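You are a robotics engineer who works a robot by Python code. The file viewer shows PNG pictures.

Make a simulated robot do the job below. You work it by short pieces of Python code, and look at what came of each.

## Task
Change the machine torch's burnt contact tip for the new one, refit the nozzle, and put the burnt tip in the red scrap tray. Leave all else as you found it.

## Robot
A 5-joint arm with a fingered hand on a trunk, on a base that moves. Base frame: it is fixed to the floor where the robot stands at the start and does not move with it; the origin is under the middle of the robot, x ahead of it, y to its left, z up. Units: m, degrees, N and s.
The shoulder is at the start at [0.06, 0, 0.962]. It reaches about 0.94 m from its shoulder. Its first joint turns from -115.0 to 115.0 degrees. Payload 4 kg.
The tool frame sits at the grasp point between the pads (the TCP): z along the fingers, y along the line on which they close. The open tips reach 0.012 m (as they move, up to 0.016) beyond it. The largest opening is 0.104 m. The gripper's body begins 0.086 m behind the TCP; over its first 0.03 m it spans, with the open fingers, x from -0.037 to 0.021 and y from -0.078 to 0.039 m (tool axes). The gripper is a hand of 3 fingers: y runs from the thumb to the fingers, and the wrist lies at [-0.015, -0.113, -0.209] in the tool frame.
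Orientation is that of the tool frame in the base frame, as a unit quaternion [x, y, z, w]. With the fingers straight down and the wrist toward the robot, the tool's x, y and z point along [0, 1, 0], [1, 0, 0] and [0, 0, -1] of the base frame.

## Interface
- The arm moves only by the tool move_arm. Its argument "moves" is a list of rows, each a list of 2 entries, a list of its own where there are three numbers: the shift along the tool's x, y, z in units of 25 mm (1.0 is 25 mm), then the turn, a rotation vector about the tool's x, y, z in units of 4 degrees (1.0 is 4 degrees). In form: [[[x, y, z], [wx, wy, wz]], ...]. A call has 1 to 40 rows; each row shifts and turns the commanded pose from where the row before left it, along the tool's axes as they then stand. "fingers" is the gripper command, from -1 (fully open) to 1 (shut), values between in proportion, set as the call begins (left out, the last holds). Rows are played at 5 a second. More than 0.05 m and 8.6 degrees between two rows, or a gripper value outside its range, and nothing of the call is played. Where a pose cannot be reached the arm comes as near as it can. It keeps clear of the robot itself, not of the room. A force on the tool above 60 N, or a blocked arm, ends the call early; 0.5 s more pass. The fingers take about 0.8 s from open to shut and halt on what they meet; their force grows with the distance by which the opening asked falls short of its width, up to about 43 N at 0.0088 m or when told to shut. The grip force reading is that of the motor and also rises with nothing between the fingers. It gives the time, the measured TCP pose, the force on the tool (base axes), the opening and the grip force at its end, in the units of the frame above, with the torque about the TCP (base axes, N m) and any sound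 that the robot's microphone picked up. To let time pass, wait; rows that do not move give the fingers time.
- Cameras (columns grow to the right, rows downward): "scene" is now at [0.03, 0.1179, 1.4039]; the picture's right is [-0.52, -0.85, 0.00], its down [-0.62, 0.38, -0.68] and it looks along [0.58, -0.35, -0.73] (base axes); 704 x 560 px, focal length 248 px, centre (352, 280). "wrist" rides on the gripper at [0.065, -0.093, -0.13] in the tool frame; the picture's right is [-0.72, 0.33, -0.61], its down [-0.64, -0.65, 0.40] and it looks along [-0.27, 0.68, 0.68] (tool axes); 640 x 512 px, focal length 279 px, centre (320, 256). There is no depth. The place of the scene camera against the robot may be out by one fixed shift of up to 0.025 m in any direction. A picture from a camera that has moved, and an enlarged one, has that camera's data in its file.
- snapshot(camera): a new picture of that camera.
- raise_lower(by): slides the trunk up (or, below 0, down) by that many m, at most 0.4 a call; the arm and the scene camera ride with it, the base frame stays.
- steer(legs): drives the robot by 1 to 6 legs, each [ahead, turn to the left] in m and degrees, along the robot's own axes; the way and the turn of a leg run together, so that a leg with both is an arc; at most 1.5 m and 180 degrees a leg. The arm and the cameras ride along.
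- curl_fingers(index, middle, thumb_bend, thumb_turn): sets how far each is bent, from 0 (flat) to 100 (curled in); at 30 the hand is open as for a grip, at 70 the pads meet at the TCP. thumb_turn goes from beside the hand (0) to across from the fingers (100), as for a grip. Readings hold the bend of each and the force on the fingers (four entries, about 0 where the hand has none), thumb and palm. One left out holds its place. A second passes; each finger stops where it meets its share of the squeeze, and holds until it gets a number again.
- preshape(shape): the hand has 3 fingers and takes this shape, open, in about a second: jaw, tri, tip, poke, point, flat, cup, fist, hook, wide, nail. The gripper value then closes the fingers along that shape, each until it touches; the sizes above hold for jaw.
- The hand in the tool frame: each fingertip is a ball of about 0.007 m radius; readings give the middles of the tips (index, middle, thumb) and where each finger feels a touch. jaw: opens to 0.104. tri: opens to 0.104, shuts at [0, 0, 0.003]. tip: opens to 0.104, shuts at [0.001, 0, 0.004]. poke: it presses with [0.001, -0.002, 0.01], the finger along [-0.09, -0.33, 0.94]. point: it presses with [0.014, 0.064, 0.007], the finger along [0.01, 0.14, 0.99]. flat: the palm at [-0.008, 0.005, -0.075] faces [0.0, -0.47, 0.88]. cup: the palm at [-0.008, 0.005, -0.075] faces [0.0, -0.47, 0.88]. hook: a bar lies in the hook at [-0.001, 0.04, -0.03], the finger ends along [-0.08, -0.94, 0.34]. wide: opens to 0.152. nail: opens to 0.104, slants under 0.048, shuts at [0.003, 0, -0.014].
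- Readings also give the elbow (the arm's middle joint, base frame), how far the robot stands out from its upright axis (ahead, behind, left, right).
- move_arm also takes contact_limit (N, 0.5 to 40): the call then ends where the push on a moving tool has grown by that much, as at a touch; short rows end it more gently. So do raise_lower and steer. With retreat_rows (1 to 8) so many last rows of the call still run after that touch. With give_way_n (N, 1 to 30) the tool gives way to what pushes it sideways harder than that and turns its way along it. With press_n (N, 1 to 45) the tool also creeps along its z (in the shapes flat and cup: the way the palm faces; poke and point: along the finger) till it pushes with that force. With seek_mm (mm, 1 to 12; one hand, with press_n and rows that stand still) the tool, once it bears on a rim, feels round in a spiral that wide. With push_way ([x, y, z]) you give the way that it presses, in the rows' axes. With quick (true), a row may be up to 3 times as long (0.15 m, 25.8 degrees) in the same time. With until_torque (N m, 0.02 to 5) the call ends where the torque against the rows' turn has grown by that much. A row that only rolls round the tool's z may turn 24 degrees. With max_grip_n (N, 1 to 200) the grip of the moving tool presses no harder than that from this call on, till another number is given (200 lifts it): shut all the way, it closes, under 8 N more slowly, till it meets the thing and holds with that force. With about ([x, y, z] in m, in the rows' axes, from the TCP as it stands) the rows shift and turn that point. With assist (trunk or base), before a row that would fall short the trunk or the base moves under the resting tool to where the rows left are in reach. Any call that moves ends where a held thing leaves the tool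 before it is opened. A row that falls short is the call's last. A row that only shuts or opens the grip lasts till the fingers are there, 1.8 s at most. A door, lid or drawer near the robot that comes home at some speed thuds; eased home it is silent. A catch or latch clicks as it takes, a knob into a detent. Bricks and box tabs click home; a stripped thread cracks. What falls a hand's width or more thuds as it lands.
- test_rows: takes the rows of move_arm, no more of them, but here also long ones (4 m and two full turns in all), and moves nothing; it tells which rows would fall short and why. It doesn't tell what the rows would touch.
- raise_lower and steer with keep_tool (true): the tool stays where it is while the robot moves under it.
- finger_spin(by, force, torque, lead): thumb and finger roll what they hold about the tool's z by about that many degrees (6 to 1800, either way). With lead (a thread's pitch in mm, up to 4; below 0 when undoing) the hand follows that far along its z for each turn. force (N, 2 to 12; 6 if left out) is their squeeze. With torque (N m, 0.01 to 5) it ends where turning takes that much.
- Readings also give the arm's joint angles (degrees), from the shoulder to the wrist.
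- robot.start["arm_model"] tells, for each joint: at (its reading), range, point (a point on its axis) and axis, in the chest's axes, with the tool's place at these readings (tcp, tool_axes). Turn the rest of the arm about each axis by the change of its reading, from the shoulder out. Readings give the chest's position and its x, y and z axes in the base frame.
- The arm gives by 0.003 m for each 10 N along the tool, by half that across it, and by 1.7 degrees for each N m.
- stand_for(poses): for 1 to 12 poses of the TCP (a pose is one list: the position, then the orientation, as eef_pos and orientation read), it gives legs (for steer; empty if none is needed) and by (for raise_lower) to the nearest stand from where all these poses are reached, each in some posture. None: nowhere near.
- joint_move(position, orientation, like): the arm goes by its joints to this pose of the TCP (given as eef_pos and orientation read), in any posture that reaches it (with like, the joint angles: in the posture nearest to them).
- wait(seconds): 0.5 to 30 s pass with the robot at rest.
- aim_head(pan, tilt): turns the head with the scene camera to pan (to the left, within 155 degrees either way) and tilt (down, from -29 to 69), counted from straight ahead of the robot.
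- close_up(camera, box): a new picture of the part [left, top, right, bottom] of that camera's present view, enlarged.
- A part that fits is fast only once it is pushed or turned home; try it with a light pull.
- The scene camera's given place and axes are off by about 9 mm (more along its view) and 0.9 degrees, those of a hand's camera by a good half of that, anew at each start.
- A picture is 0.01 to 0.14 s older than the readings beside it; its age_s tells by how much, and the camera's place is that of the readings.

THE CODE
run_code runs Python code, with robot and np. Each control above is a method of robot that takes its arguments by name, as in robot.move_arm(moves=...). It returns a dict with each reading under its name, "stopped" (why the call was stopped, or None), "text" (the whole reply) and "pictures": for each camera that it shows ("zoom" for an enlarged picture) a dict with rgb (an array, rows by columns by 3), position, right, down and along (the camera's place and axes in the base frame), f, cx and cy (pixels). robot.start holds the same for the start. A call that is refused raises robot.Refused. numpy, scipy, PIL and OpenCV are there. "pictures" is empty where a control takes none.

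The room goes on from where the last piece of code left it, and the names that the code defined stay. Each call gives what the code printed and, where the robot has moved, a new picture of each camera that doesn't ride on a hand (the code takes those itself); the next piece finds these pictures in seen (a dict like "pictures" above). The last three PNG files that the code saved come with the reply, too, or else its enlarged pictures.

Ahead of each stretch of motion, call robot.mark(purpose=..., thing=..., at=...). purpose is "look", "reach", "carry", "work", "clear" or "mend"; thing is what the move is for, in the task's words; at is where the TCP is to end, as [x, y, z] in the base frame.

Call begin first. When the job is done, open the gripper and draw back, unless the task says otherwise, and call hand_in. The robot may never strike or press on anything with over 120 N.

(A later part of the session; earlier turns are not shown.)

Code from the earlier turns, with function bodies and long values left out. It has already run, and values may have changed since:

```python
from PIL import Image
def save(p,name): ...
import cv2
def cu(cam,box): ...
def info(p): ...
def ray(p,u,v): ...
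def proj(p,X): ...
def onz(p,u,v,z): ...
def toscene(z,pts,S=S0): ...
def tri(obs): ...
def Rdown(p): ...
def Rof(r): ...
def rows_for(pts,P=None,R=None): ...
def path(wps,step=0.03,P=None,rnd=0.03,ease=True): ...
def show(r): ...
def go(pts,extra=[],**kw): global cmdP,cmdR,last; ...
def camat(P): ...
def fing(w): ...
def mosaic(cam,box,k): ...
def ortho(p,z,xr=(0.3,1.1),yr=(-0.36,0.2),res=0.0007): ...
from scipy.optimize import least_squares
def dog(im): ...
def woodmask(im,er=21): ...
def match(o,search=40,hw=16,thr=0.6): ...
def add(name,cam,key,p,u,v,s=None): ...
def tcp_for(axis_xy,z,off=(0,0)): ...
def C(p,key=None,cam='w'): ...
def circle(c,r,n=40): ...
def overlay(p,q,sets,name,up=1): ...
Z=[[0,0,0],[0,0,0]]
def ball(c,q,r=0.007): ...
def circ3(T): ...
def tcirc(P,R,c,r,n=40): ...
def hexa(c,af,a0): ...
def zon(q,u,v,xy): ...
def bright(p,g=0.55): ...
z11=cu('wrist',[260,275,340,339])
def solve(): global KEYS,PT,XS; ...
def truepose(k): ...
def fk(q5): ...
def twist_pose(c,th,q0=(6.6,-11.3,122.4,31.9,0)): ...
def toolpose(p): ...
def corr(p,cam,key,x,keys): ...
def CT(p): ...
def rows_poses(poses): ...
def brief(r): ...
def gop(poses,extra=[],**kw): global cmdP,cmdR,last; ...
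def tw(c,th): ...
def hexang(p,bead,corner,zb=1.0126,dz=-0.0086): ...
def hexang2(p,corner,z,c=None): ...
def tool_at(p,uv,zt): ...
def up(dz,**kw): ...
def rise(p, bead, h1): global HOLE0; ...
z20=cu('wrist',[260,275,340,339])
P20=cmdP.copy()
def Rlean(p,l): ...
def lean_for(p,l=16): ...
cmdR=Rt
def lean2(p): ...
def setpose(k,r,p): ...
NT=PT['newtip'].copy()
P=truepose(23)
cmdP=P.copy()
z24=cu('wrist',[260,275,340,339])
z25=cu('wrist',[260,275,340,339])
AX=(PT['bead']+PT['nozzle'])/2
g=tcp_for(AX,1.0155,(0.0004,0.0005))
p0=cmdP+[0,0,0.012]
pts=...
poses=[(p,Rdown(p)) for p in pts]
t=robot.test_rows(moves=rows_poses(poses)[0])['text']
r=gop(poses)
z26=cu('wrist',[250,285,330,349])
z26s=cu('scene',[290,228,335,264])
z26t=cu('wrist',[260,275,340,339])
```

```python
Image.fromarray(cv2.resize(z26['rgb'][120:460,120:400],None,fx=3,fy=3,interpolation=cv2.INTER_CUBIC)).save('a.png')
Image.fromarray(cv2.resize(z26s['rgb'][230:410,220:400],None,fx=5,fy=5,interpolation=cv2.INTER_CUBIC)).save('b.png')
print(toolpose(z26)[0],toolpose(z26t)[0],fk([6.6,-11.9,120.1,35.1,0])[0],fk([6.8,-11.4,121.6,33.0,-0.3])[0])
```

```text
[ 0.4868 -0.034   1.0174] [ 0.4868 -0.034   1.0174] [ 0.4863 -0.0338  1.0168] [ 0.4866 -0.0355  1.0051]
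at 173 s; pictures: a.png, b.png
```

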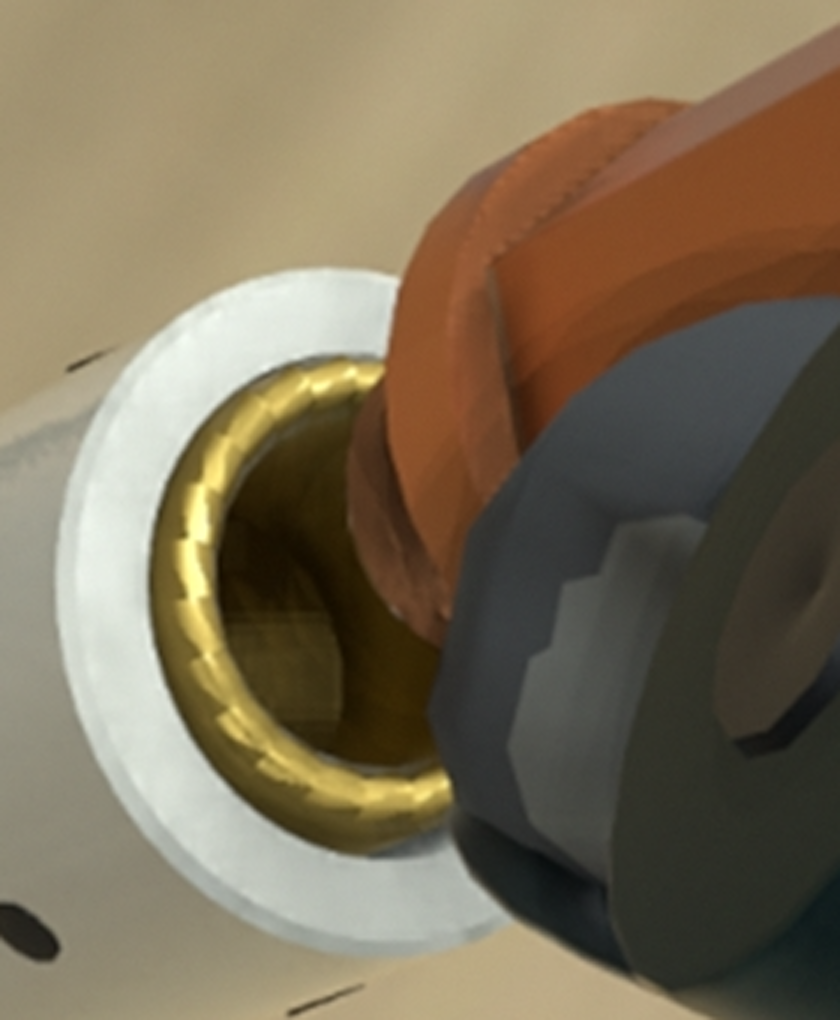

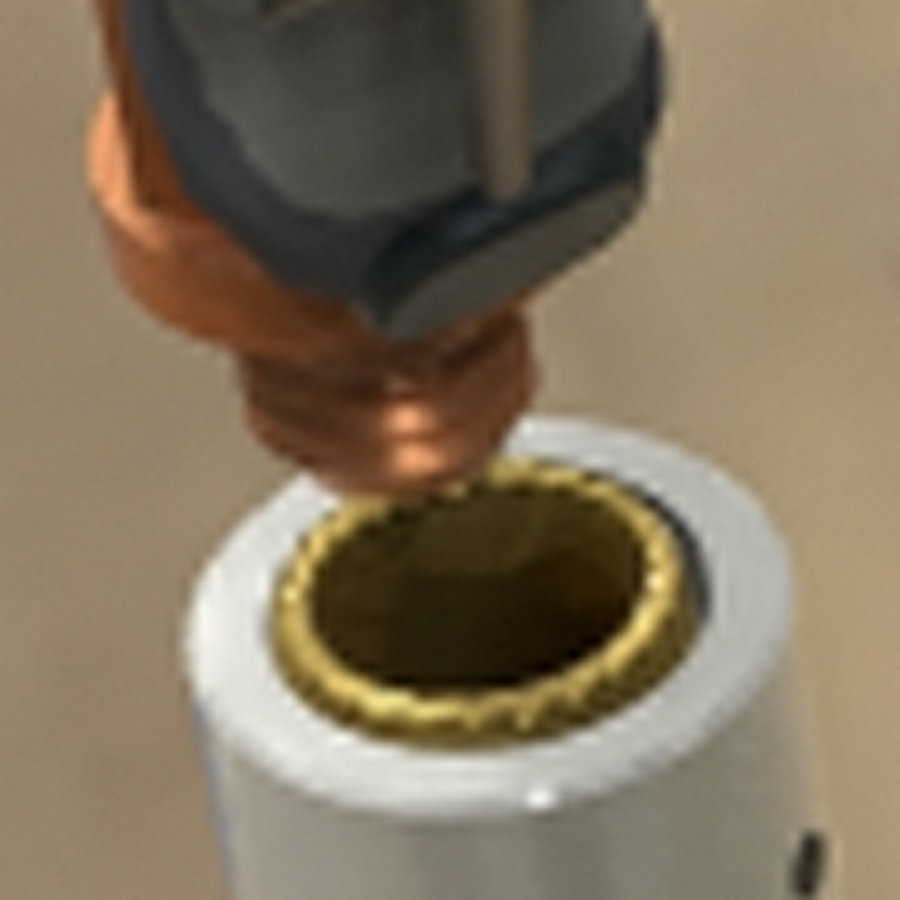

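```python
def fitc(q,uvs,z,r=None):
    X=np.array([onz(q,u,v,z) for u,v in uvs])[:,:2]
    f=(lambda c: np.linalg.norm(X-c[:2],axis=1)-(c[2] if r is None else r))
    s=least_squares(f,np.r_[X.mean(0),0.005],x_scale=0.001); return s.x.round(4),np.abs(s.fun).max().round(4)
w=lambda L:[(120+u/3,120+v/3) for u,v in L]; s_=lambda L:[(220+u/5,230+v/5) for u,v in L]
qt=CT(z26); Pz=1.0166
boreW=w([(345,408),(290,428),(245,475),(220,545),(220,620),(243,690),(285,742),(340,767),(400,768)])
studW=w([(380,385),(355,425),(346,480),(352,540),(378,595),(415,630)])
colW=w([(680,102),(640,98),(585,112),(520,150),(472,205),(450,290),(452,370),(468,445)])
print('bore tool',fitc(qt,boreW,Pz-0.9820))
for z in (0.025,0.026,0.027): print('stud tool',z,fitc(qt,studW,z,0.0048))
for z in (0.0140,0.0150): print('collar top tool',z,fitc(qt,colW,z,0.008))
print('top',[tool_at(z26,(579,135),z) for z in(-0.0128,-0.0135)])
qs=C(z26s,0,'s')
boreS=s_([(313,600),(335,548),(400,508),(490,490),(580,505),(635,545),(645,590),(610,645),(540,680),(450,695),(370,680),(325,645)])
studS=s_([(243,420),(275,458),(325,485),(390,497),(455,480),(505,445),(533,395)])
print('bore base',fitc(qs,boreS,0.982))
for z in (0.0255,0.027): print('stud base',fitc(qs,studS,Pz-z,0.0048))
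print(Rdown(cmdP))
```

```text
bore tool (array([-0.0011,  0.0005,  0.0051]), np.float64(0.0002))
stud tool 0.025 (array([ 0.0004, -0.0003,  0.005 ]), np.float64(0.0002))
stud tool 0.026 (array([0.    , 0.0002, 0.005 ]), np.float64(0.0001))
stud tool 0.027 (array([-0.0003,  0.0008,  0.005 ]), np.float64(0.0001))
collar top tool 0.014 (array([ 0.0007, -0.0004,  0.005 ]), np.float64(0.0003))
collar top tool 0.015 (array([0.0003, 0.0002, 0.005 ]), np.float64(0.0003))
top [array([ 0.0003,  0.0015, -0.0128]), array([ 0.0007,  0.0009, -0.0135])]
bore base (array([ 0.4869, -0.0354,  0.0052]), np.float64(0.0002))
stud base (array([ 0.4867, -0.0336,  0.005 ]), np.float64(0.0003))
stud base (array([ 0.4885, -0.0341,  0.005 ]), np.float64(0.0003))
[[ 0.1185  0.993   0.    ]
 [ 0.993  -0.1185  0.    ]
 [ 0.      0.     -1.    ]]
at 173 s; pictures: none, as the robot has not moved
```

```python
cmdP=np.array([0.4864,-0.0340,1.0166])
g=cmdP+cmdR@np.array([-0.0017,0.0007,0]); GI=g.copy(); RI=Rdown(g)
r=gop([(np.array([g[0],g[1],z]),RI) for z in (1.0145,1.012,1.010,1.008,1.0068,1.0056,1.0046,1.0036)],contact_limit=2.5); R27=r
z27=cu('wrist',[260,275,340,339]); save(z27,'a.png')
z27s=cu('scene',[290,228,335,264]); save(z27s,'b.png')
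print(toolpose(z27)[0])
```

```text
clock: 174.9 | eef_pos: [0.4873, -0.0353, 1.006] | wrist_force: [0.0, 0.4, -0.1] | ft_torque: [-0.02, 0.01, 0.01] | opening: 0.0092 | grip_force: 6.1 | bend: [66.0, 100.0, 67.0, 100.0] | finger forces: [5.9, 0.0, 0.0, 0.0, 5.7, 0.0] | fingertips: [[0.0009, 0.0113, 0.0035], [-0.0081, -0.0013, -0.0586], [0.0, -0.012, 0.0027]] | touch: [[-0.0001, 0.0076, 0.0037], -, [0.0005, -0.0051, 0.0031]] | joint angles: [6.8, -11.3, 0.0, 121.3, 0.0, 33.2, -0.2] | stopped in row 8: the force on the tool changed by as much as was asked; the commanded pose now lies on the row's line, as far along as the tool got
  pinch at [ 0.4883 -0.0351  1.0022] yaw -6.8
[ 0.4885 -0.0367  1.0056]
at 175 s; pictures: scene, a.png, b.png
```

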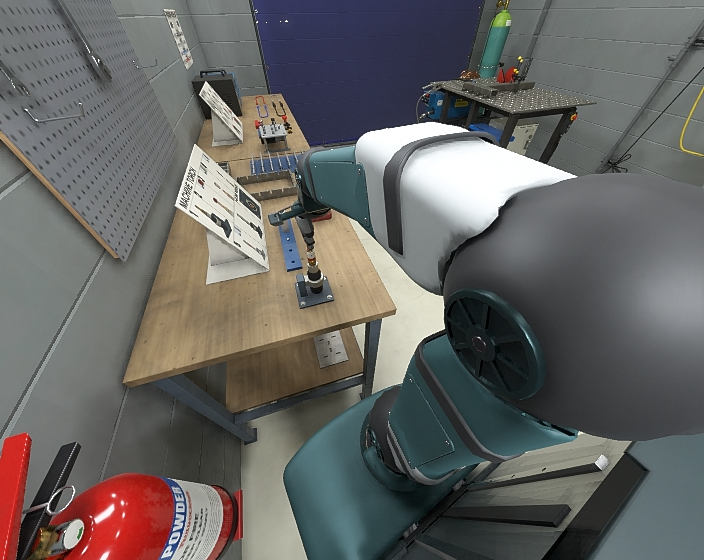

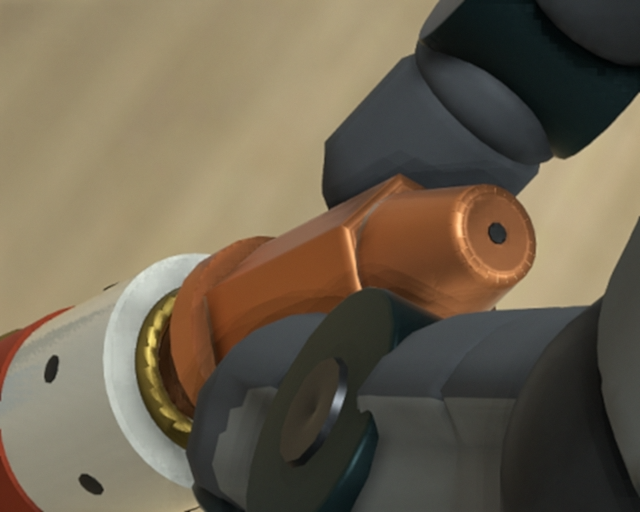

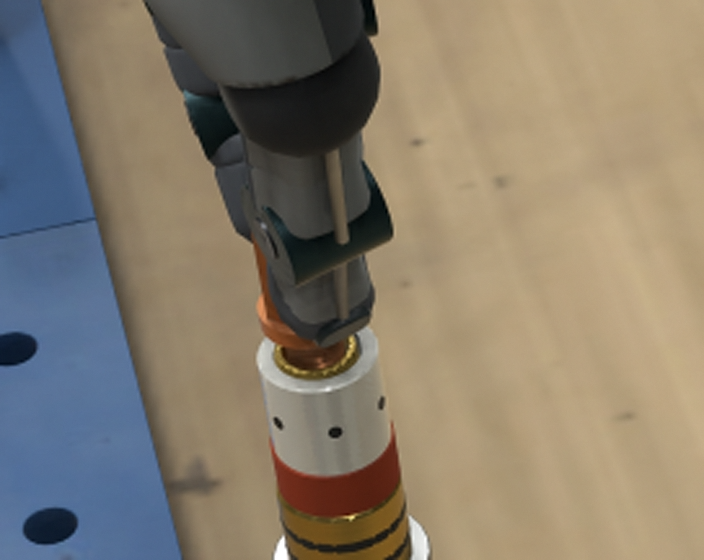

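```python
print(rise(z27,(497,233),(52,369)))
cmdP=np.array([GI[0],GI[1],1.0056]); cmdR=RI
robot.mark(purpose='work',thing='new contact tip',at=[float(GI[0]),float(GI[1]),1.0])
r=up(-0.0008)
r=robot.finger_spin(by=180,force=5); brief(r)
z28=cu('wrist',[260,275,340,339]); save(z28,'a.png')
```

```text
(np.float64(6.1), array([-0.05, -0.06]))
clock: 175.1 | eef_pos: [0.4873, -0.0352, 1.006] | wrist_force: [0.2, 0.1, -0.3] | ft_torque: [0.02, -0.03, 0.02] | opening: 0.0092 | grip_force: 5.9 | bend: [66.0, 100.0, 67.0, 100.0] | finger forces: [5.8, 0.0, 0.0, 0.0, 5.7, 0.0] | fingertips: [[0.0009, 0.0113, 0.0035], [-0.0081, -0.0013, -0.0586], [0.0, -0.012, 0.0027]] | touch: [[-0.0003, 0.0074, 0.0043], -, [0.0008, -0.0064, 0.0023]] | joint angles: [6.8, -11.3, 0.0, 121.3, 0.0, 33.2, -0.2]
  pinch at [ 0.4883 -0.035   1.0022] yaw -6.8
clock: 185.9 | eef_pos: [0.4873, -0.0356, 1.0055] | wrist_force: [0.5, 0.2, -0.3] | ft_torque: [0.02, 0.01, -0.01] | opening: 0.0187 | grip_force: 0.1 | bend: [64.0, 96.0, 65.0, 100.0] | finger forces: [0.1, 0.0, 0.0, 0.1, 0.0, 0.0] | fingertips: [[0.0055, 0.0152, 0.0042], [-0.0082, -0.0018, -0.0519], [-0.0046, -0.0152, 0.0028]] | joint angles: [6.9, -11.3, 0.0, 121.4, 0.0, 33.1, -0.2] | fingers rolled: 180.0 | strokes: 5
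at 186 s; pictures: scene, a.png
```

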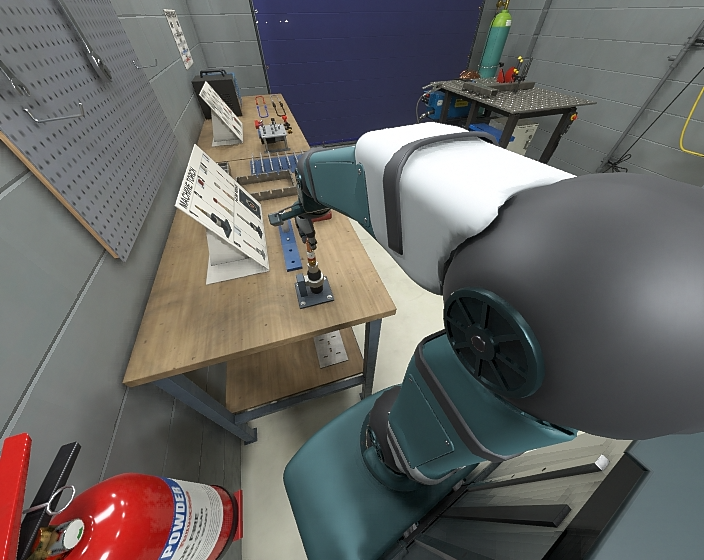

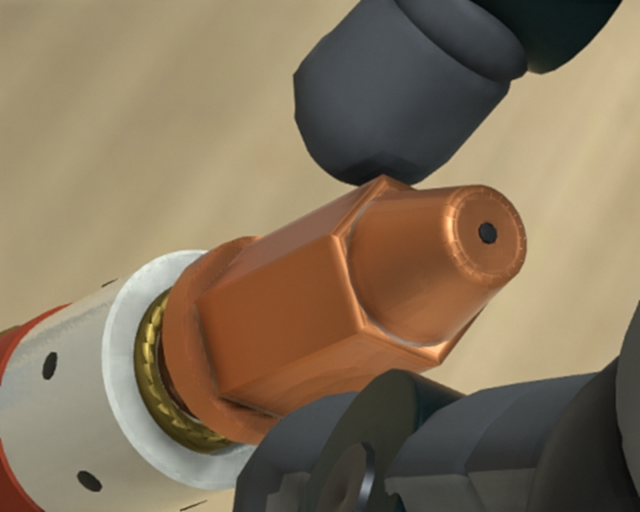

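```python
print(rise(z28,(487.5,233),(49.5,366)))
r=up(-0.0018)
r=robot.finger_spin(by=400,force=5); brief(r)
z29=cu('wrist',[260,275,340,339]); save(z29,'a.png')
```

```text
(np.float64(5.18), array([-0.06, -0.06]))
clock: 186.5 | eef_pos: [0.487, -0.0365, 1.0035] | wrist_force: [0.4, 0.3, 0.5] | ft_torque: [-0.04, 0.02, -0.01] | opening: 0.0191 | grip_force: 0.0 | bend: [63.0, 93.0, 63.0, 100.0] | finger forces: [0.1, 0.0, 0.0, 0.0, 0.1, 0.0] | fingertips: [[0.0, 0.0166, 0.0046], [-0.0091, -0.0042, -0.0472], [-0.0003, -0.0171, 0.0023]] | joint angles: [6.9, -11.2, 0.0, 121.6, 0.0, 32.8, -0.2]
  pinch at [ 0.488  -0.0363  0.9997] yaw -6.8
clock: 209.0 | eef_pos: [0.487, -0.0366, 1.0037] | wrist_force: [0.8, 0.6, -0.4] | mean force: [0.52, -0.08, 0.41] | ft_torque: [0.02, 0.01, 0.02] | opening: 0.0146 | grip_force: 0.1 | bend: [63.0, 94.0, 65.0, 100.0] | finger forces: [0.0, 0.1, 0.1, 0.0, 0.1, 0.1] | fingertips: [[0.0059, 0.0156, 0.0048], [-0.0088, -0.0034, -0.0482], [-0.0058, -0.0163, 0.0025]] | joint angles: [6.9, -11.2, 0.0, 121.6, 0.0, 32.8, -0.2] | fingers rolled: 399.0 | strokes: 10
at 209 s; pictures: scene, a.png
```

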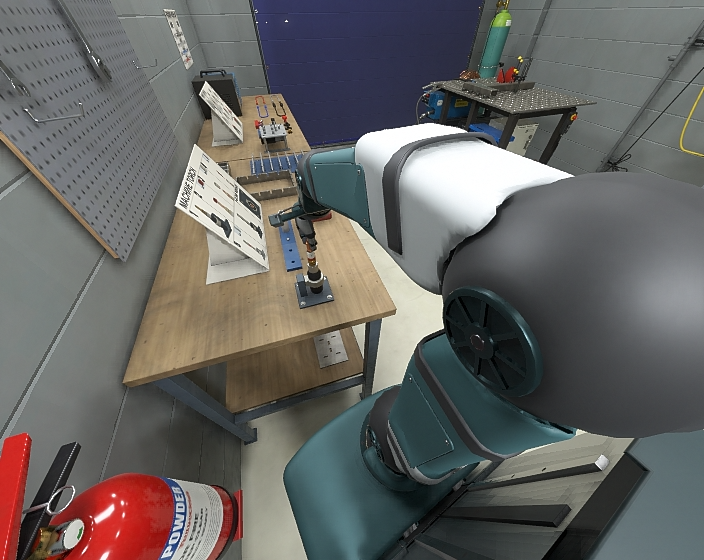

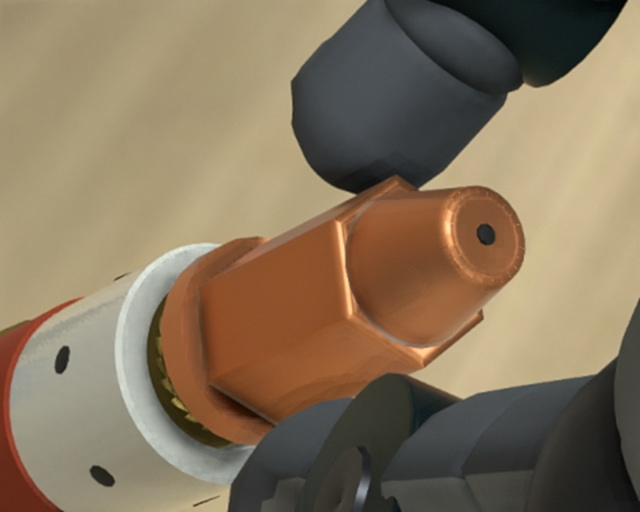

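```python
print(rise(z29,(486,234),(62.5,360)))
r=up(-0.0021)
r=robot.finger_spin(by=440,force=5); brief(r)
z30=cu('wrist',[260,275,340,339]); save(z30,'a.png')
```

```text
(np.float64(3.37), array([-0.08, -0.1 ]))
clock: 209.7 | eef_pos: [0.4871, -0.037, 1.002] | wrist_force: [-1.1, -0.2, -0.5] | ft_torque: [-0.01, 0.0, 0.0] | opening: 0.018 | grip_force: 0.0 | bend: [62.0, 93.0, 63.0, 100.0] | finger forces: [0.0, 0.0, 0.1, 0.1, 0.1, 0.0] | fingertips: [[-0.0004, 0.016, 0.0038], [-0.009, -0.0038, -0.0467], [-0.0001, -0.0173, 0.0029]] | joint angles: [6.9, -11.1, 0.0, 121.8, 0.0, 32.5, -0.2]
  pinch at [ 0.4881 -0.0368  0.9982] yaw -6.8
clock: 234.2 | eef_pos: [0.487, -0.0373, 1.0019] | wrist_force: [0.2, -0.2, 0.6] | mean force: [0.7, 0.03, 0.1] | ft_torque: [0.03, -0.01, 0.0] | opening: 0.0125 | grip_force: 0.0 | bend: [65.0, 94.0, 66.0, 100.0] | finger forces: [0.1, 0.0, 0.1, 0.1, 0.0, 0.0] | fingertips: [[0.0054, 0.0144, 0.004], [-0.0097, -0.0032, -0.0488], [-0.006, -0.0153, 0.0029]] | joint angles: [6.9, -11.1, 0.0, 121.8, 0.0, 32.5, -0.2] | fingers rolled: 443.0 | strokes: 11
at 234 s; pictures: scene, a.png
```

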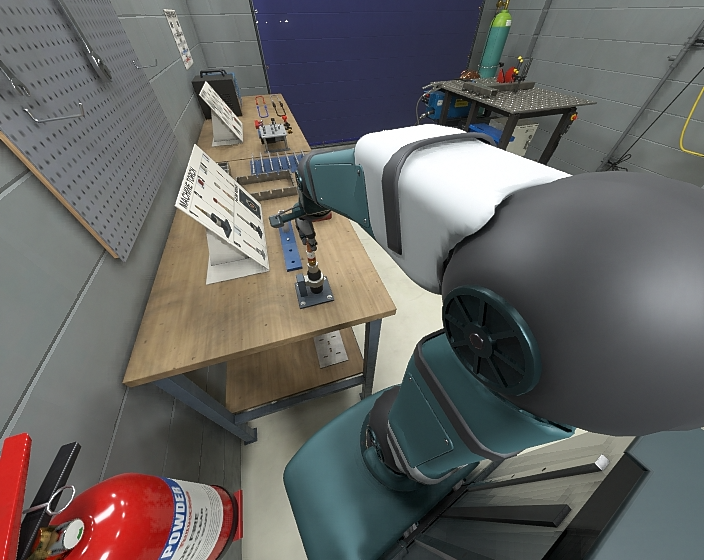

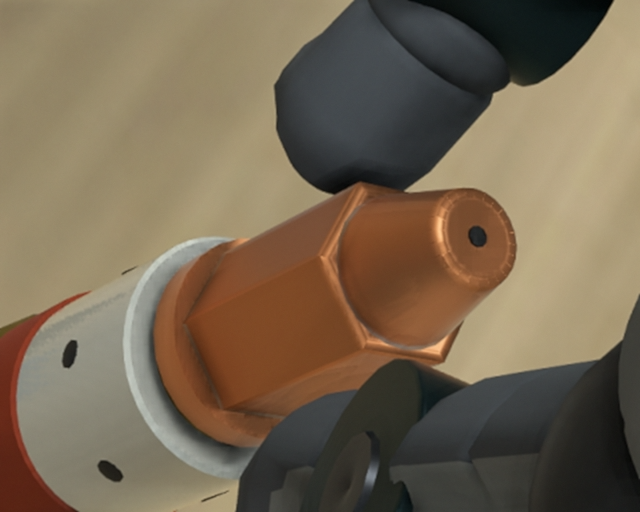

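```python
print(rise(z30,(477.5,236),(69.5,354)),hexang(z30,(477.5,236),(323,258),zb=1.0135))
r=up(-0.0012)
r=robot.finger_spin(by=300,force=6); brief(r)
z31=cu('wrist',[260,275,340,339]); save(z31,'a.png')
```

```text
(np.float64(0.69), array([-0.07, -0.08])) (np.float64(113.9), np.float64(0.0073))
clock: 234.6 | eef_pos: [0.4865, -0.036, 1.0003] | wrist_force: [-0.7, 0.2, 0.5] | ft_torque: [0.0, 0.0, 0.01] | opening: 0.0164 | grip_force: 0.0 | bend: [63.0, 93.0, 63.0, 100.0] | finger forces: [0.2, 0.1, 0.0, 0.0, 0.0, 0.1] | fingertips: [[0.0008, 0.0148, 0.0041], [-0.0089, -0.0035, -0.0468], [-0.0001, -0.017, 0.0038]] | joint angles: [6.9, -11.0, 0.0, 122.0, 0.0, 32.3, -0.2]
  pinch at [ 0.4875 -0.0358  0.9965] yaw -6.8
clock: 255.1 | eef_pos: [0.4864, -0.036, 1.0003] | wrist_force: [-0.7, 0.4, -0.5] | mean force: [1.06, -0.15, 0.2] | ft_torque: [0.01, 0.01, -0.03] | opening: 0.0116 | grip_force: 0.0 | bend: [63.0, 95.0, 67.0, 100.0] | finger forces: [0.0, 0.1, 0.0, 0.0, 0.1, 0.0] | fingertips: [[0.0071, 0.0154, 0.0043], [-0.0089, -0.0032, -0.0506], [-0.0063, -0.0165, 0.0033]] | joint angles: [6.9, -11.0, 0.0, 122.0, 0.0, 32.3, -0.2] | fingers rolled: 304.0 | strokes: 9
at 255 s; pictures: scene, a.png
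```

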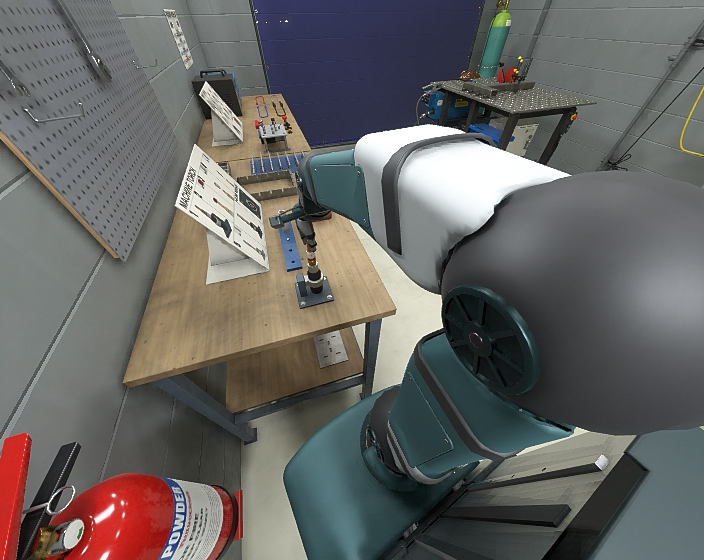

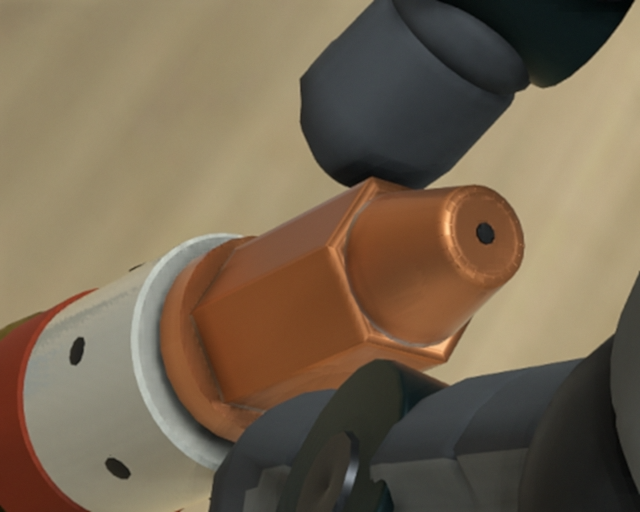

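```python
print(rise(z31,(485.5,233),(77,351)),hexang(z31,(485.5,233),(333,247),zb=1.013))
a=bright(z11,0.5)['rgb']; b=z31['rgb']; c=z30['rgb']
def crop(im,h): 
    x,y=h; M=np.float32([[3,0,-3*(x-20)],[0,3,-3*(y-150)]]); return cv2.warpAffine(im,M,(660,780),flags=cv2.INTER_CUBIC)
Image.fromarray(np.hstack([crop(a,(103,356)),crop(c,(69.5,354)),crop(b,(77,351))])).save('a.png')
save(cu('scene',[290,228,335,264]),'b.png')
```

```text
(np.float64(0.35), array([-0.09, -0.1 ])) (np.float64(108.8), np.float64(0.0071))
at 255 s; pictures: a.png, b.png
```

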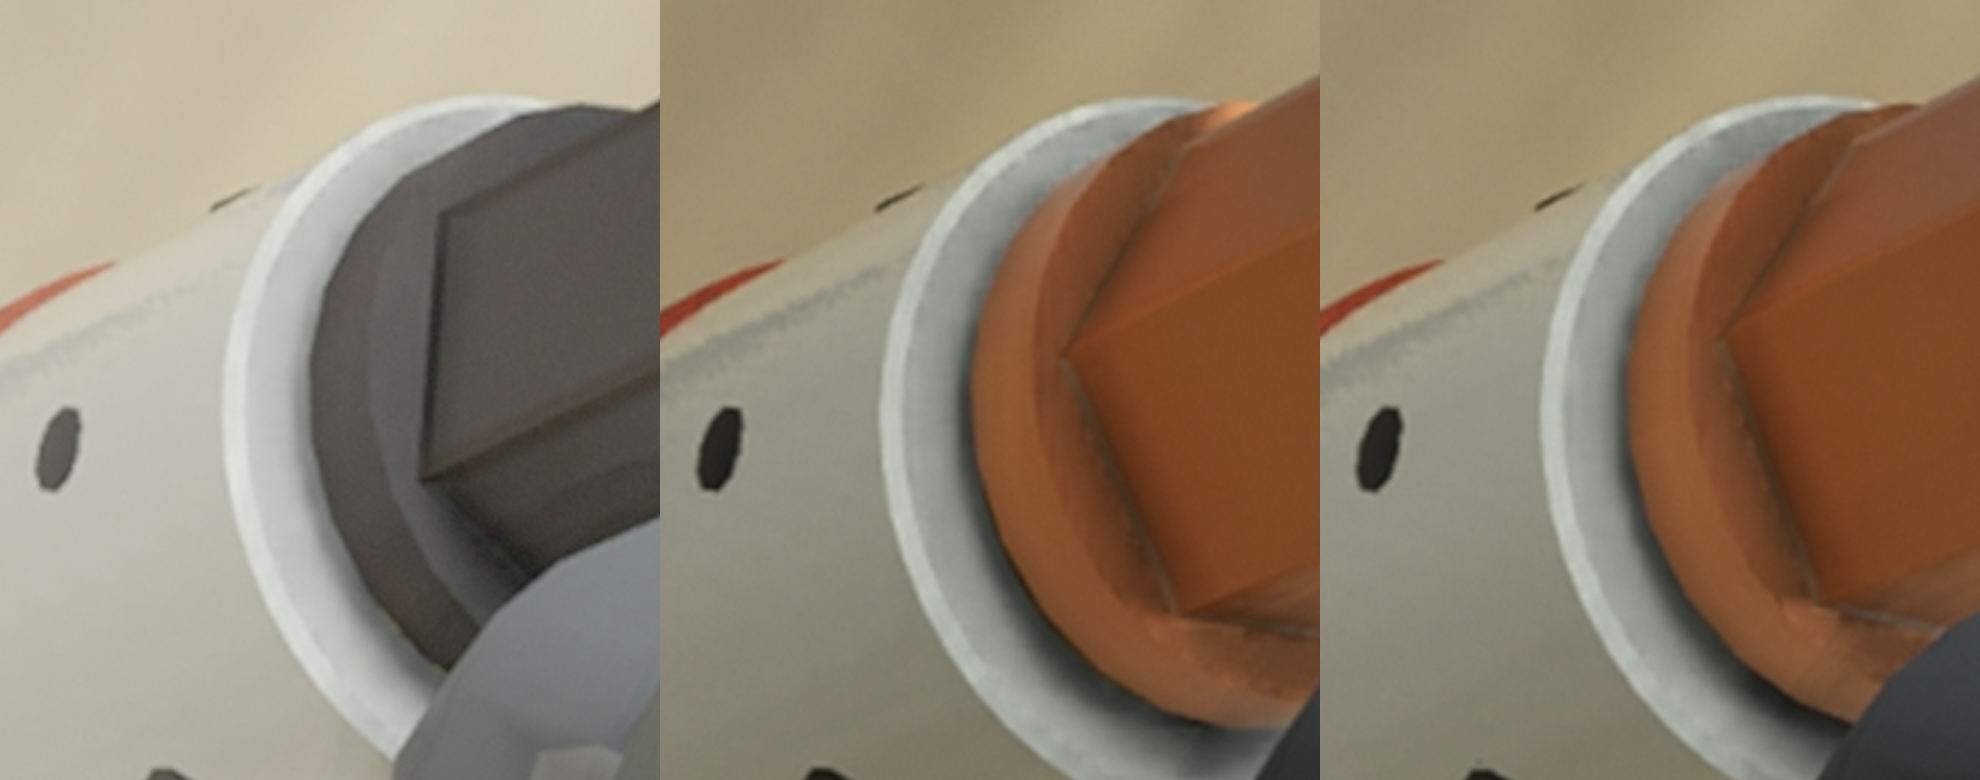

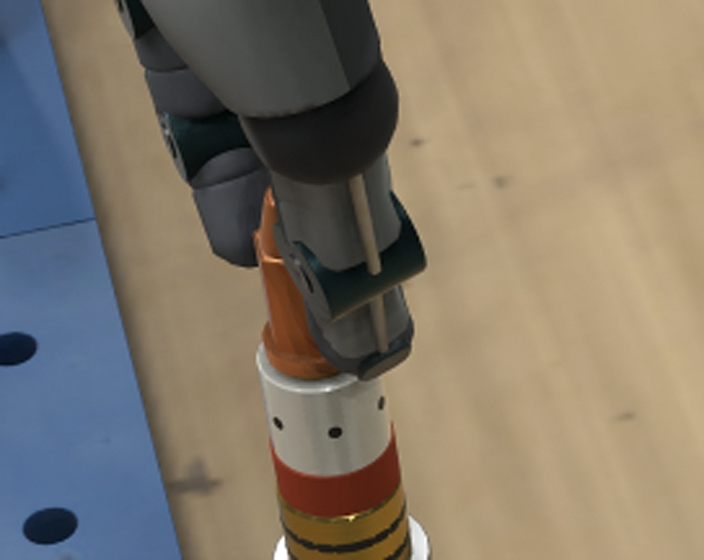

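```python
t=tool_at(z31,(485.5,233),1.0006-1.0130); print(t)
cmdP=np.array([AX[0],AX[1],0])-cmdR@np.array([t[0],t[1],0]); cmdP[2]=1.0006; print(cmdP)
PIN=np.array([0.0003,0.0004,0.0038])
CC=np.array([AX[0],AX[1],0.9962])
def tw2(th): return tw(CC+[0,-0.0008*(th+6.8)/26,0],th)
robot.mark(purpose='work',thing='new contact tip',at=list(map(float,tw2(-15)[0])))
r=gop([tw2(t) for t in (-3,3,9,15,19,19)],fingers=fing(0.022))
r=gop([],extra=[Z]*3,fingers=1.0,max_grip_n=20)
z32=cu('wrist',[260,275,340,339]); save(z32,'a.png')
```

```text
[ 0.0006 -0.0002 -0.0124]
[ 0.4879 -0.0364  1.0006]
clock: 256.7 | eef_pos: [0.4857, -0.0369, 0.9996] | wrist_force: [-0.3, 0.1, -0.5] | ft_torque: [-0.01, 0.02, 0.03] | opening: 0.0178 | grip_force: 0.1 | bend: [60.0, 93.0, 63.0, 100.0] | finger forces: [0.0, 0.0, 0.0, 0.0, 0.0, 0.1] | fingertips: [[0.0002, 0.0176, 0.0051], [-0.0075, -0.0037, -0.0487], [-0.0016, -0.0193, 0.0035]] | joint angles: [4.3, -13.0, 0.0, 125.0, 0.0, 27.1, -29.9]
  pinch at [ 0.4864 -0.0377  0.9959] yaw 19.1
clock: 258.4 | eef_pos: [0.4868, -0.0382, 0.9989] | wrist_force: [3.1, -1.9, -0.1] | mean force: [1.27, -0.37, -0.02] | ft_torque: [0.01, -0.09, -0.05] | opening: 0.0043 | grip_force: 20.1 | bend: [66.0, 98.0, 67.0, 100.0] | finger forces: [20.8, 0.0, 0.0, 0.0, 19.0, 0.0] | fingertips: [[0.0006, 0.0095, 0.0051], [-0.0078, -0.0037, -0.055], [0.0004, -0.0108, 0.0032]] | touch: [[0.0013, 0.0069, 0.0047], -, [-0.0004, -0.0059, 0.0033]] | joint angles: [4.3, -12.9, 0.0, 125.0, 0.0, 27.0, -29.7]
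  pinch at [ 0.4875 -0.039   0.9952] yaw 19.0
at 258 s; pictures: scene, a.png
```

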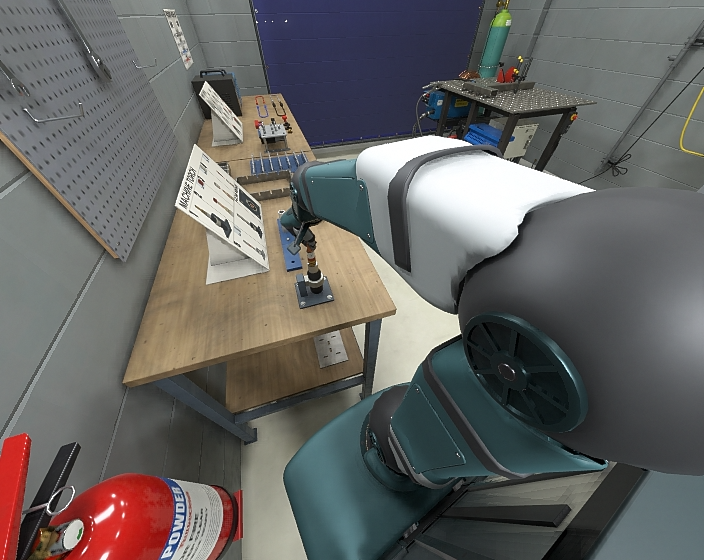

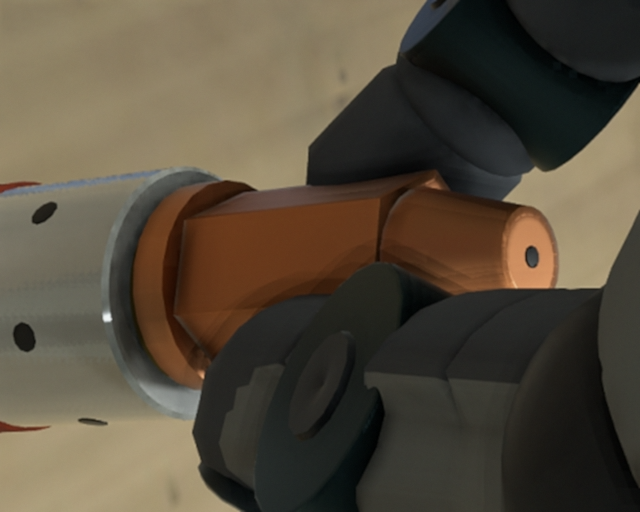

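```python
def axis_in_tool(p,uv,Pz,zb=1.013):
    P,R=toolpose(p); q=C(p,None); B=onz(q,*uv,zb+(P[2]-Pz)); c=P+R@PIN
    X=np.array([B[0],B[1],c[2]]); return R.T@(X-P), X-c
for Pz in (0.9992,1.0,1.0006): print(axis_in_tool(z32,(532,257),Pz))
print(toolpose(z32)[0],cmdP,fk([4.3,-12.9,125,27,-29.7])[0],hexang(z32,(532,257),(379,199),zb=1.013))
```

```text
(array([ 0.0027, -0.0001,  0.003 ]), array([-0.0013,  0.0023,  0.    ]))
(array([0.0019, 0.0007, 0.0032]), array([-0.0003,  0.0017,  0.    ]))
(array([0.0013, 0.0013, 0.0034]), array([0.0005, 0.0013, 0.    ]))
[ 0.4895 -0.0369  0.9982] [ 0.4871 -0.0358  0.9999] [ 0.487  -0.0362  0.9996] (np.float64(110.9), np.float64(0.0075))
at 258 s; pictures: none, as the robot has not moved
```

```python
def tw3(th): return tw(CC+[0.0002,-0.0008*(th+6.8)/26+0.0008*min(1,(19-th)/10),0],th)
r=gop([tw3(t) for t in np.arange(16.5,-6.1,-2.5)],extra=[Z]*2,until_torque=0.28)
z33=cu('wrist',[260,275,340,339]); save(z33,'a.png')
```

```text
clock: 261.1 | eef_pos: [0.4881, -0.0347, 0.9992] | wrist_force: [3.0, -1.5, -1.0] | mean force: [2.96, -1.26, -1.54] | ft_torque: [-0.08, -0.06, 0.13] | opening: 0.004 | grip_force: 20.3 | bend: [66.0, 100.0, 67.0, 100.0] | finger forces: [21.9, 0.1, 0.0, 0.0, 19.5, 0.1] | fingertips: [[0.0006, 0.0095, 0.0051], [-0.0078, -0.003, -0.0578], [-0.0033, -0.0105, 0.0025]] | touch: [[-0.0002, 0.0061, 0.0057], -, [-0.0019, -0.0058, 0.0027]] | joint angles: [6.7, -11.2, 0.0, 122.4, 0.0, 31.7, -1.4]
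  pinch at [ 0.4885 -0.0345  0.9954] yaw -5.6
at 261 s; pictures: scene, a.png
```

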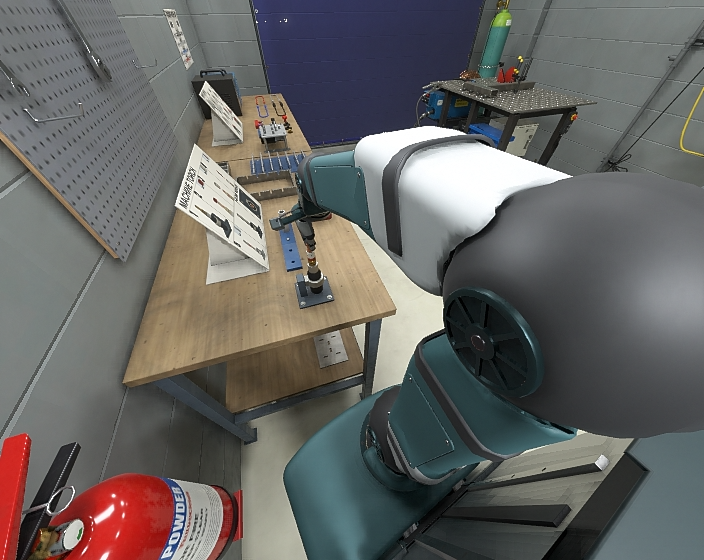

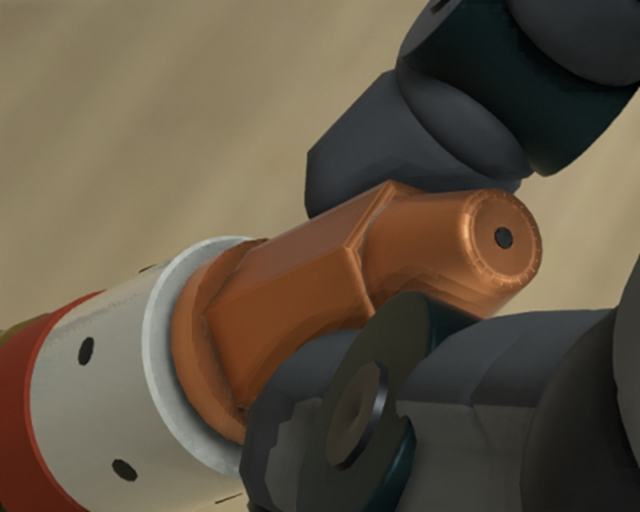

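```python
print(hexang(z33,(504,238),(347,246),zb=1.013),hexang(z33,(504,238),(392,181),zb=1.013))
r=gop([tw3(t) for t in (-8,-10,-12,-14)],extra=[Z]*2,until_torque=0.1)
z34=cu('wrist',[260,275,340,339]); save(z34,'a.png')
```

```text
(np.float64(107.2), np.float64(0.0073)) (np.float64(49.1), np.float64(0.007))
clock: 262.4 | eef_pos: [0.4881, -0.0361, 0.9997] | wrist_force: [1.3, -4.6, 0.0] | mean force: [2.18, -4.67, 0.26] | ft_torque: [-0.07, -0.04, 0.1] | opening: 0.004 | grip_force: 20.1 | bend: [66.0, 100.0, 67.0, 100.0] | finger forces: [22.4, 0.0, 0.0, 0.0, 21.0, 0.0] | fingertips: [[0.0006, 0.0095, 0.0051], [-0.0078, -0.003, -0.0578], [-0.0033, -0.0115, 0.0032]] | touch: [[0.0004, 0.006, 0.0028], -, [-0.0007, -0.0063, 0.0029]] | joint angles: [7.5, -11.6, 0.0, 123.1, 0.0, 31.2, 7.8]
  pinch at [ 0.4886 -0.0356  0.9959] yaw -13.7
at 262 s; pictures: scene, a.png
```

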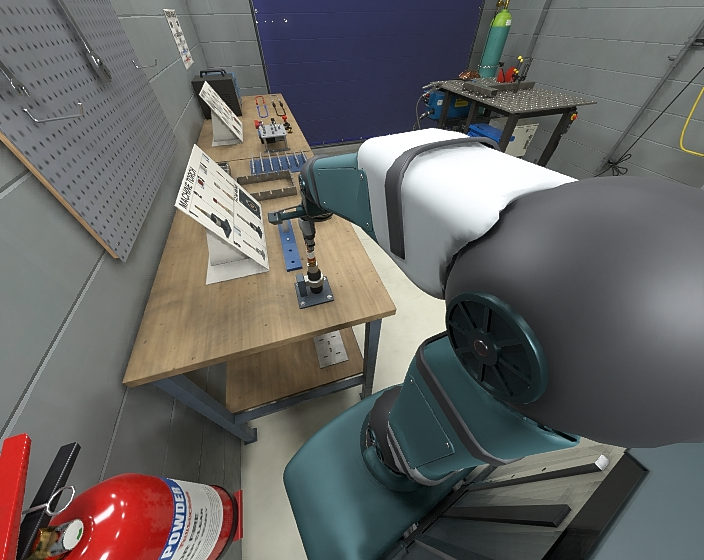

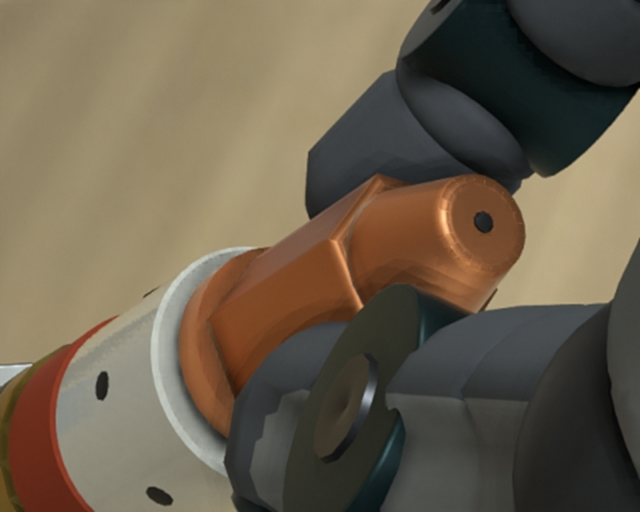

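```python
print(hexang(z34,(483,222),(333,238),zb=1.013),hexang(z34,(483,222),(379,175),zb=1.013))
def tw4(th): return tw(CC+[0.0003,0.0005,0],th)
o=(cmdP.copy(),cmdR.copy())
r=gop([o,o]+[tw4(t) for t in (-10,-4,2,8,14,18,20,20)],fingers=fing(0.023))
z35=cu('wrist',[260,275,340,339]); save(z35,'a.png')
```

```text
(np.float64(97.5), np.float64(0.0071)) (np.float64(39.2), np.float64(0.0069))
clock: 266.2 | eef_pos: [0.4867, -0.0364, 0.9992] | wrist_force: [0.0, -0.2, 0.2] | ft_torque: [0.0, -0.02, -0.01] | opening: 0.0223 | grip_force: 0.1 | bend: [61.0, 93.0, 62.0, 100.0] | finger forces: [0.1, 0.0, 0.0, 0.0, 0.1, 0.1] | fingertips: [[0.0005, 0.0175, 0.0045], [-0.009, -0.0045, -0.0465], [-0.0006, -0.0202, 0.0022]] | joint angles: [4.0, -13.2, 0.0, 125.4, 0.0, 26.5, -30.8]
  pinch at [ 0.4874 -0.0372  0.9955] yaw 20.2
at 266 s; pictures: scene, a.png
```

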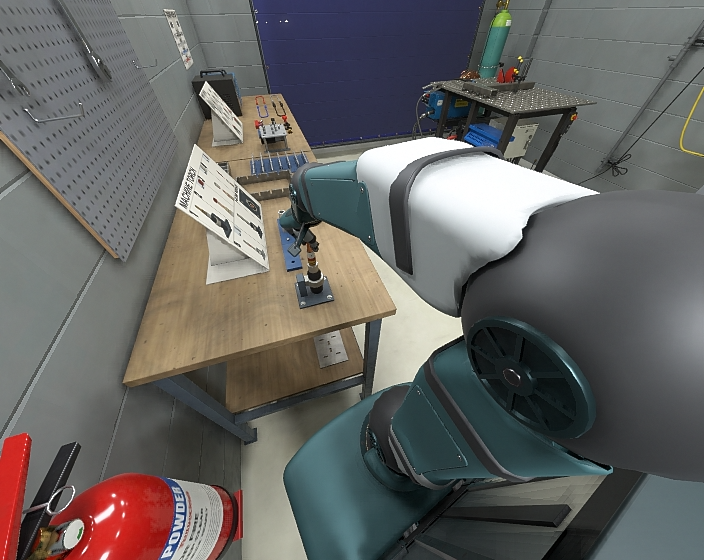

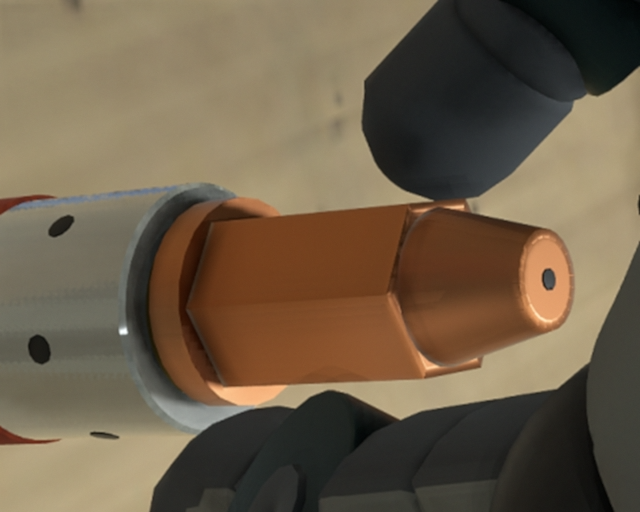

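```python
print(hexang(z35,(549,279),(390,293),zb=1.013),hexang(z35,(549,279),(408,205),zb=1.013),hexang(z35,(549,279),(425,378),zb=1.013))
print(axis_in_tool(z35,(549,279),0.9997))
r=gop([tw4(t) for t in (16,12,10,10)],fingers=fing(0.019))
r=gop([],extra=[Z]*3,fingers=1.0,max_grip_n=28)
r=gop([tw4(t) for t in np.arange(7.5,-17.6,-2.5)],extra=[Z]*2,until_torque=0.32)
z36=cu('wrist',[260,275,340,339]); save(z36,'a.png')
```

```text
(np.float64(153.3), np.float64(0.0075)) (np.float64(100.4), np.float64(0.0076)) (np.float64(-150.5), np.float64(0.0075))
(array([0.0001, 0.0004, 0.0039]), array([ 0.0001, -0.0002,  0.    ]))
clock: 267.4 | eef_pos: [0.4872, -0.0368, 0.9995] | wrist_force: [0.0, -0.3, -0.4] | ft_torque: [0.0, 0.01, 0.04] | opening: 0.0168 | grip_force: 0.1 | bend: [61.0, 93.0, 63.0, 100.0] | finger forces: [0.0, 0.0, 0.0, 0.1, 0.0, 0.0] | fingertips: [[-0.0001, 0.017, 0.0038], [-0.009, -0.0045, -0.0465], [0.0002, -0.0195, 0.0028]] | joint angles: [5.1, -11.6, 0.0, 122.9, 0.0, 30.3, -19.2]
  pinch at [ 0.4877 -0.0372  0.9957] yaw 10.2
clock: 269.1 | eef_pos: [0.4872, -0.0354, 0.9996] | wrist_force: [-0.2, -1.0, 0.3] | mean force: [0.54, -0.5, 0.15] | ft_torque: [0.03, -0.03, -0.01] | opening: 0.0037 | grip_force: 27.7 | bend: [66.0, 98.0, 67.0, 100.0] | finger forces: [27.3, 0.0, 0.0, 0.0, 27.0, 0.0] | fingertips: [[0.0013, 0.0101, 0.0039], [-0.008, -0.0028, -0.0548], [0.0003, -0.0104, 0.0034]] | touch: [[0.0004, 0.0073, 0.004], -, [0.0001, -0.0062, 0.0032]] | joint angles: [5.1, -11.7, 0.0, 123.0, 0.0, 30.1, -19.2]
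  pinch at [ 0.4877 -0.0358  0.9958] yaw 10.2
clock: 271.9 | eef_pos: [0.4887, -0.0359, 0.9997] | wrist_force: [3.9, 6.7, 0.3] | mean force: [3.34, 5.97, -0.27] | ft_torque: [-0.04, -0.05, 0.11] | opening: 0.0036 | grip_force: 28.2 | bend: [67.0, 100.0, 67.0, 100.0] | finger forces: [31.8, 0.0, 0.0, 0.1, 27.9, 0.0] | fingertips: [[0.0007, 0.0092, 0.0036], [-0.0082, -0.0026, -0.0577], [-0.0042, -0.0101, 0.0016]] | touch: [[-0.0003, 0.0059, 0.004], -, [-0.0025, -0.0061, 0.0015]] | joint angles: [7.8, -11.9, 0.0, 123.5, 0.0, 30.9, 12.1]
  pinch at [ 0.4893 -0.0353  0.996 ] yaw -17.4
at 272 s; pictures: scene, a.png
```

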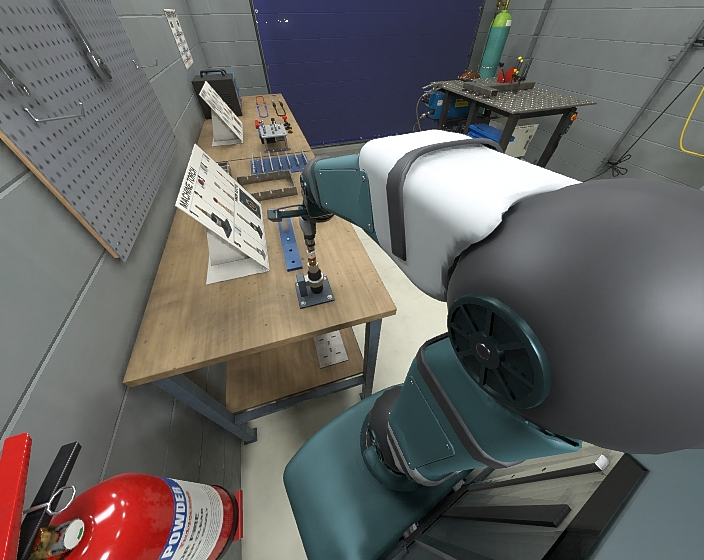

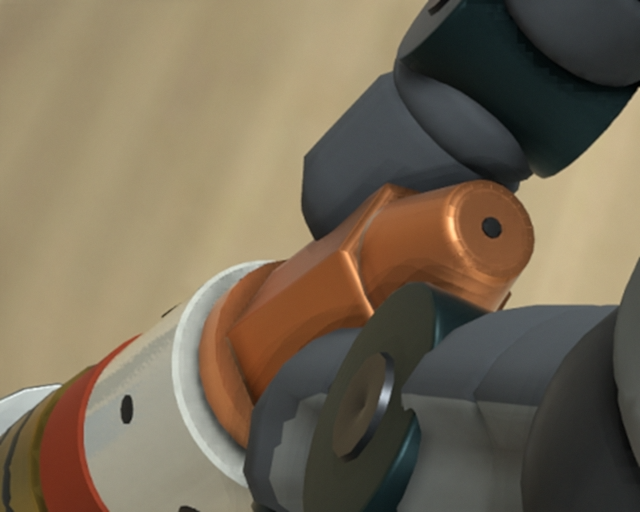

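```python
print(hexang(z36,(491.5,227.5),(342,249),zb=1.013),hexang(z36,(491.5,227.5),(388,184),zb=1.013),hexang(z36,(491.5,227.5),(226,334),zb=1.013,dz=-0.0276))
print(hexang(z34,(483,222),(210,319),zb=1.013,dz=-0.0276),hexang(z33,(504,238),(204,314),zb=1.013,dz=-0.0276),hexang(z31,(485.5,233),(190,313),zb=1.013,dz=-0.0276))
for i in range(3):
    rr=robot.snapshot(camera='wrist'); print(rr['text'], list(rr.keys()))
```

```text
(np.float64(95.3), np.float64(0.0073)) (np.float64(37.2), np.float64(0.007)) (np.float64(94.5), np.float64(0.0075))
(np.float64(96.4), np.float64(0.0071)) (np.float64(106.7), np.float64(0.0072)) (np.float64(107.8), np.float64(0.0075))
taken ['stopped', 'text', 'taken', 'pictures']
taken ['stopped', 'text', 'taken', 'pictures']
taken ['stopped', 'text', 'taken', 'pictures']
at 272 s; pictures: none, as the robot has not moved
```

```python
def tw5(th): return tw(CC+[0.0006,0.0011,0],th)
r=gop([tw5(t) for t in (-19.5,-21.5,-23.5,-25.5)],extra=[Z]*2,until_torque=0.15)
z37=cu('wrist',[260,275,340,339]); save(z37,'a.png')
```

```text
clock: 273.2 | eef_pos: [0.4887, -0.0358, 0.9996] | wrist_force: [0.9, 3.2, 0.4] | mean force: [1.32, 2.67, -0.48] | ft_torque: [-0.1, -0.05, 0.15] | opening: 0.0037 | grip_force: 28.3 | bend: [68.0, 100.0, 67.0, 100.0] | finger forces: [33.6, 0.0, 0.1, 0.1, 32.2, 0.0] | fingertips: [[0.0014, 0.0094, 0.0037], [-0.0082, -0.0026, -0.0577], [-0.0049, -0.0102, 0.0019]] | touch: [[-0.0005, 0.0062, 0.0042], -, [-0.0028, -0.0061, 0.0015]] | joint angles: [8.3, -13.0, 0.0, 125.5, 0.0, 28.6, 21.3]
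  pinch at [ 0.4896 -0.0349  0.996 ] yaw -25.2
at 273 s; pictures: scene, a.png
```

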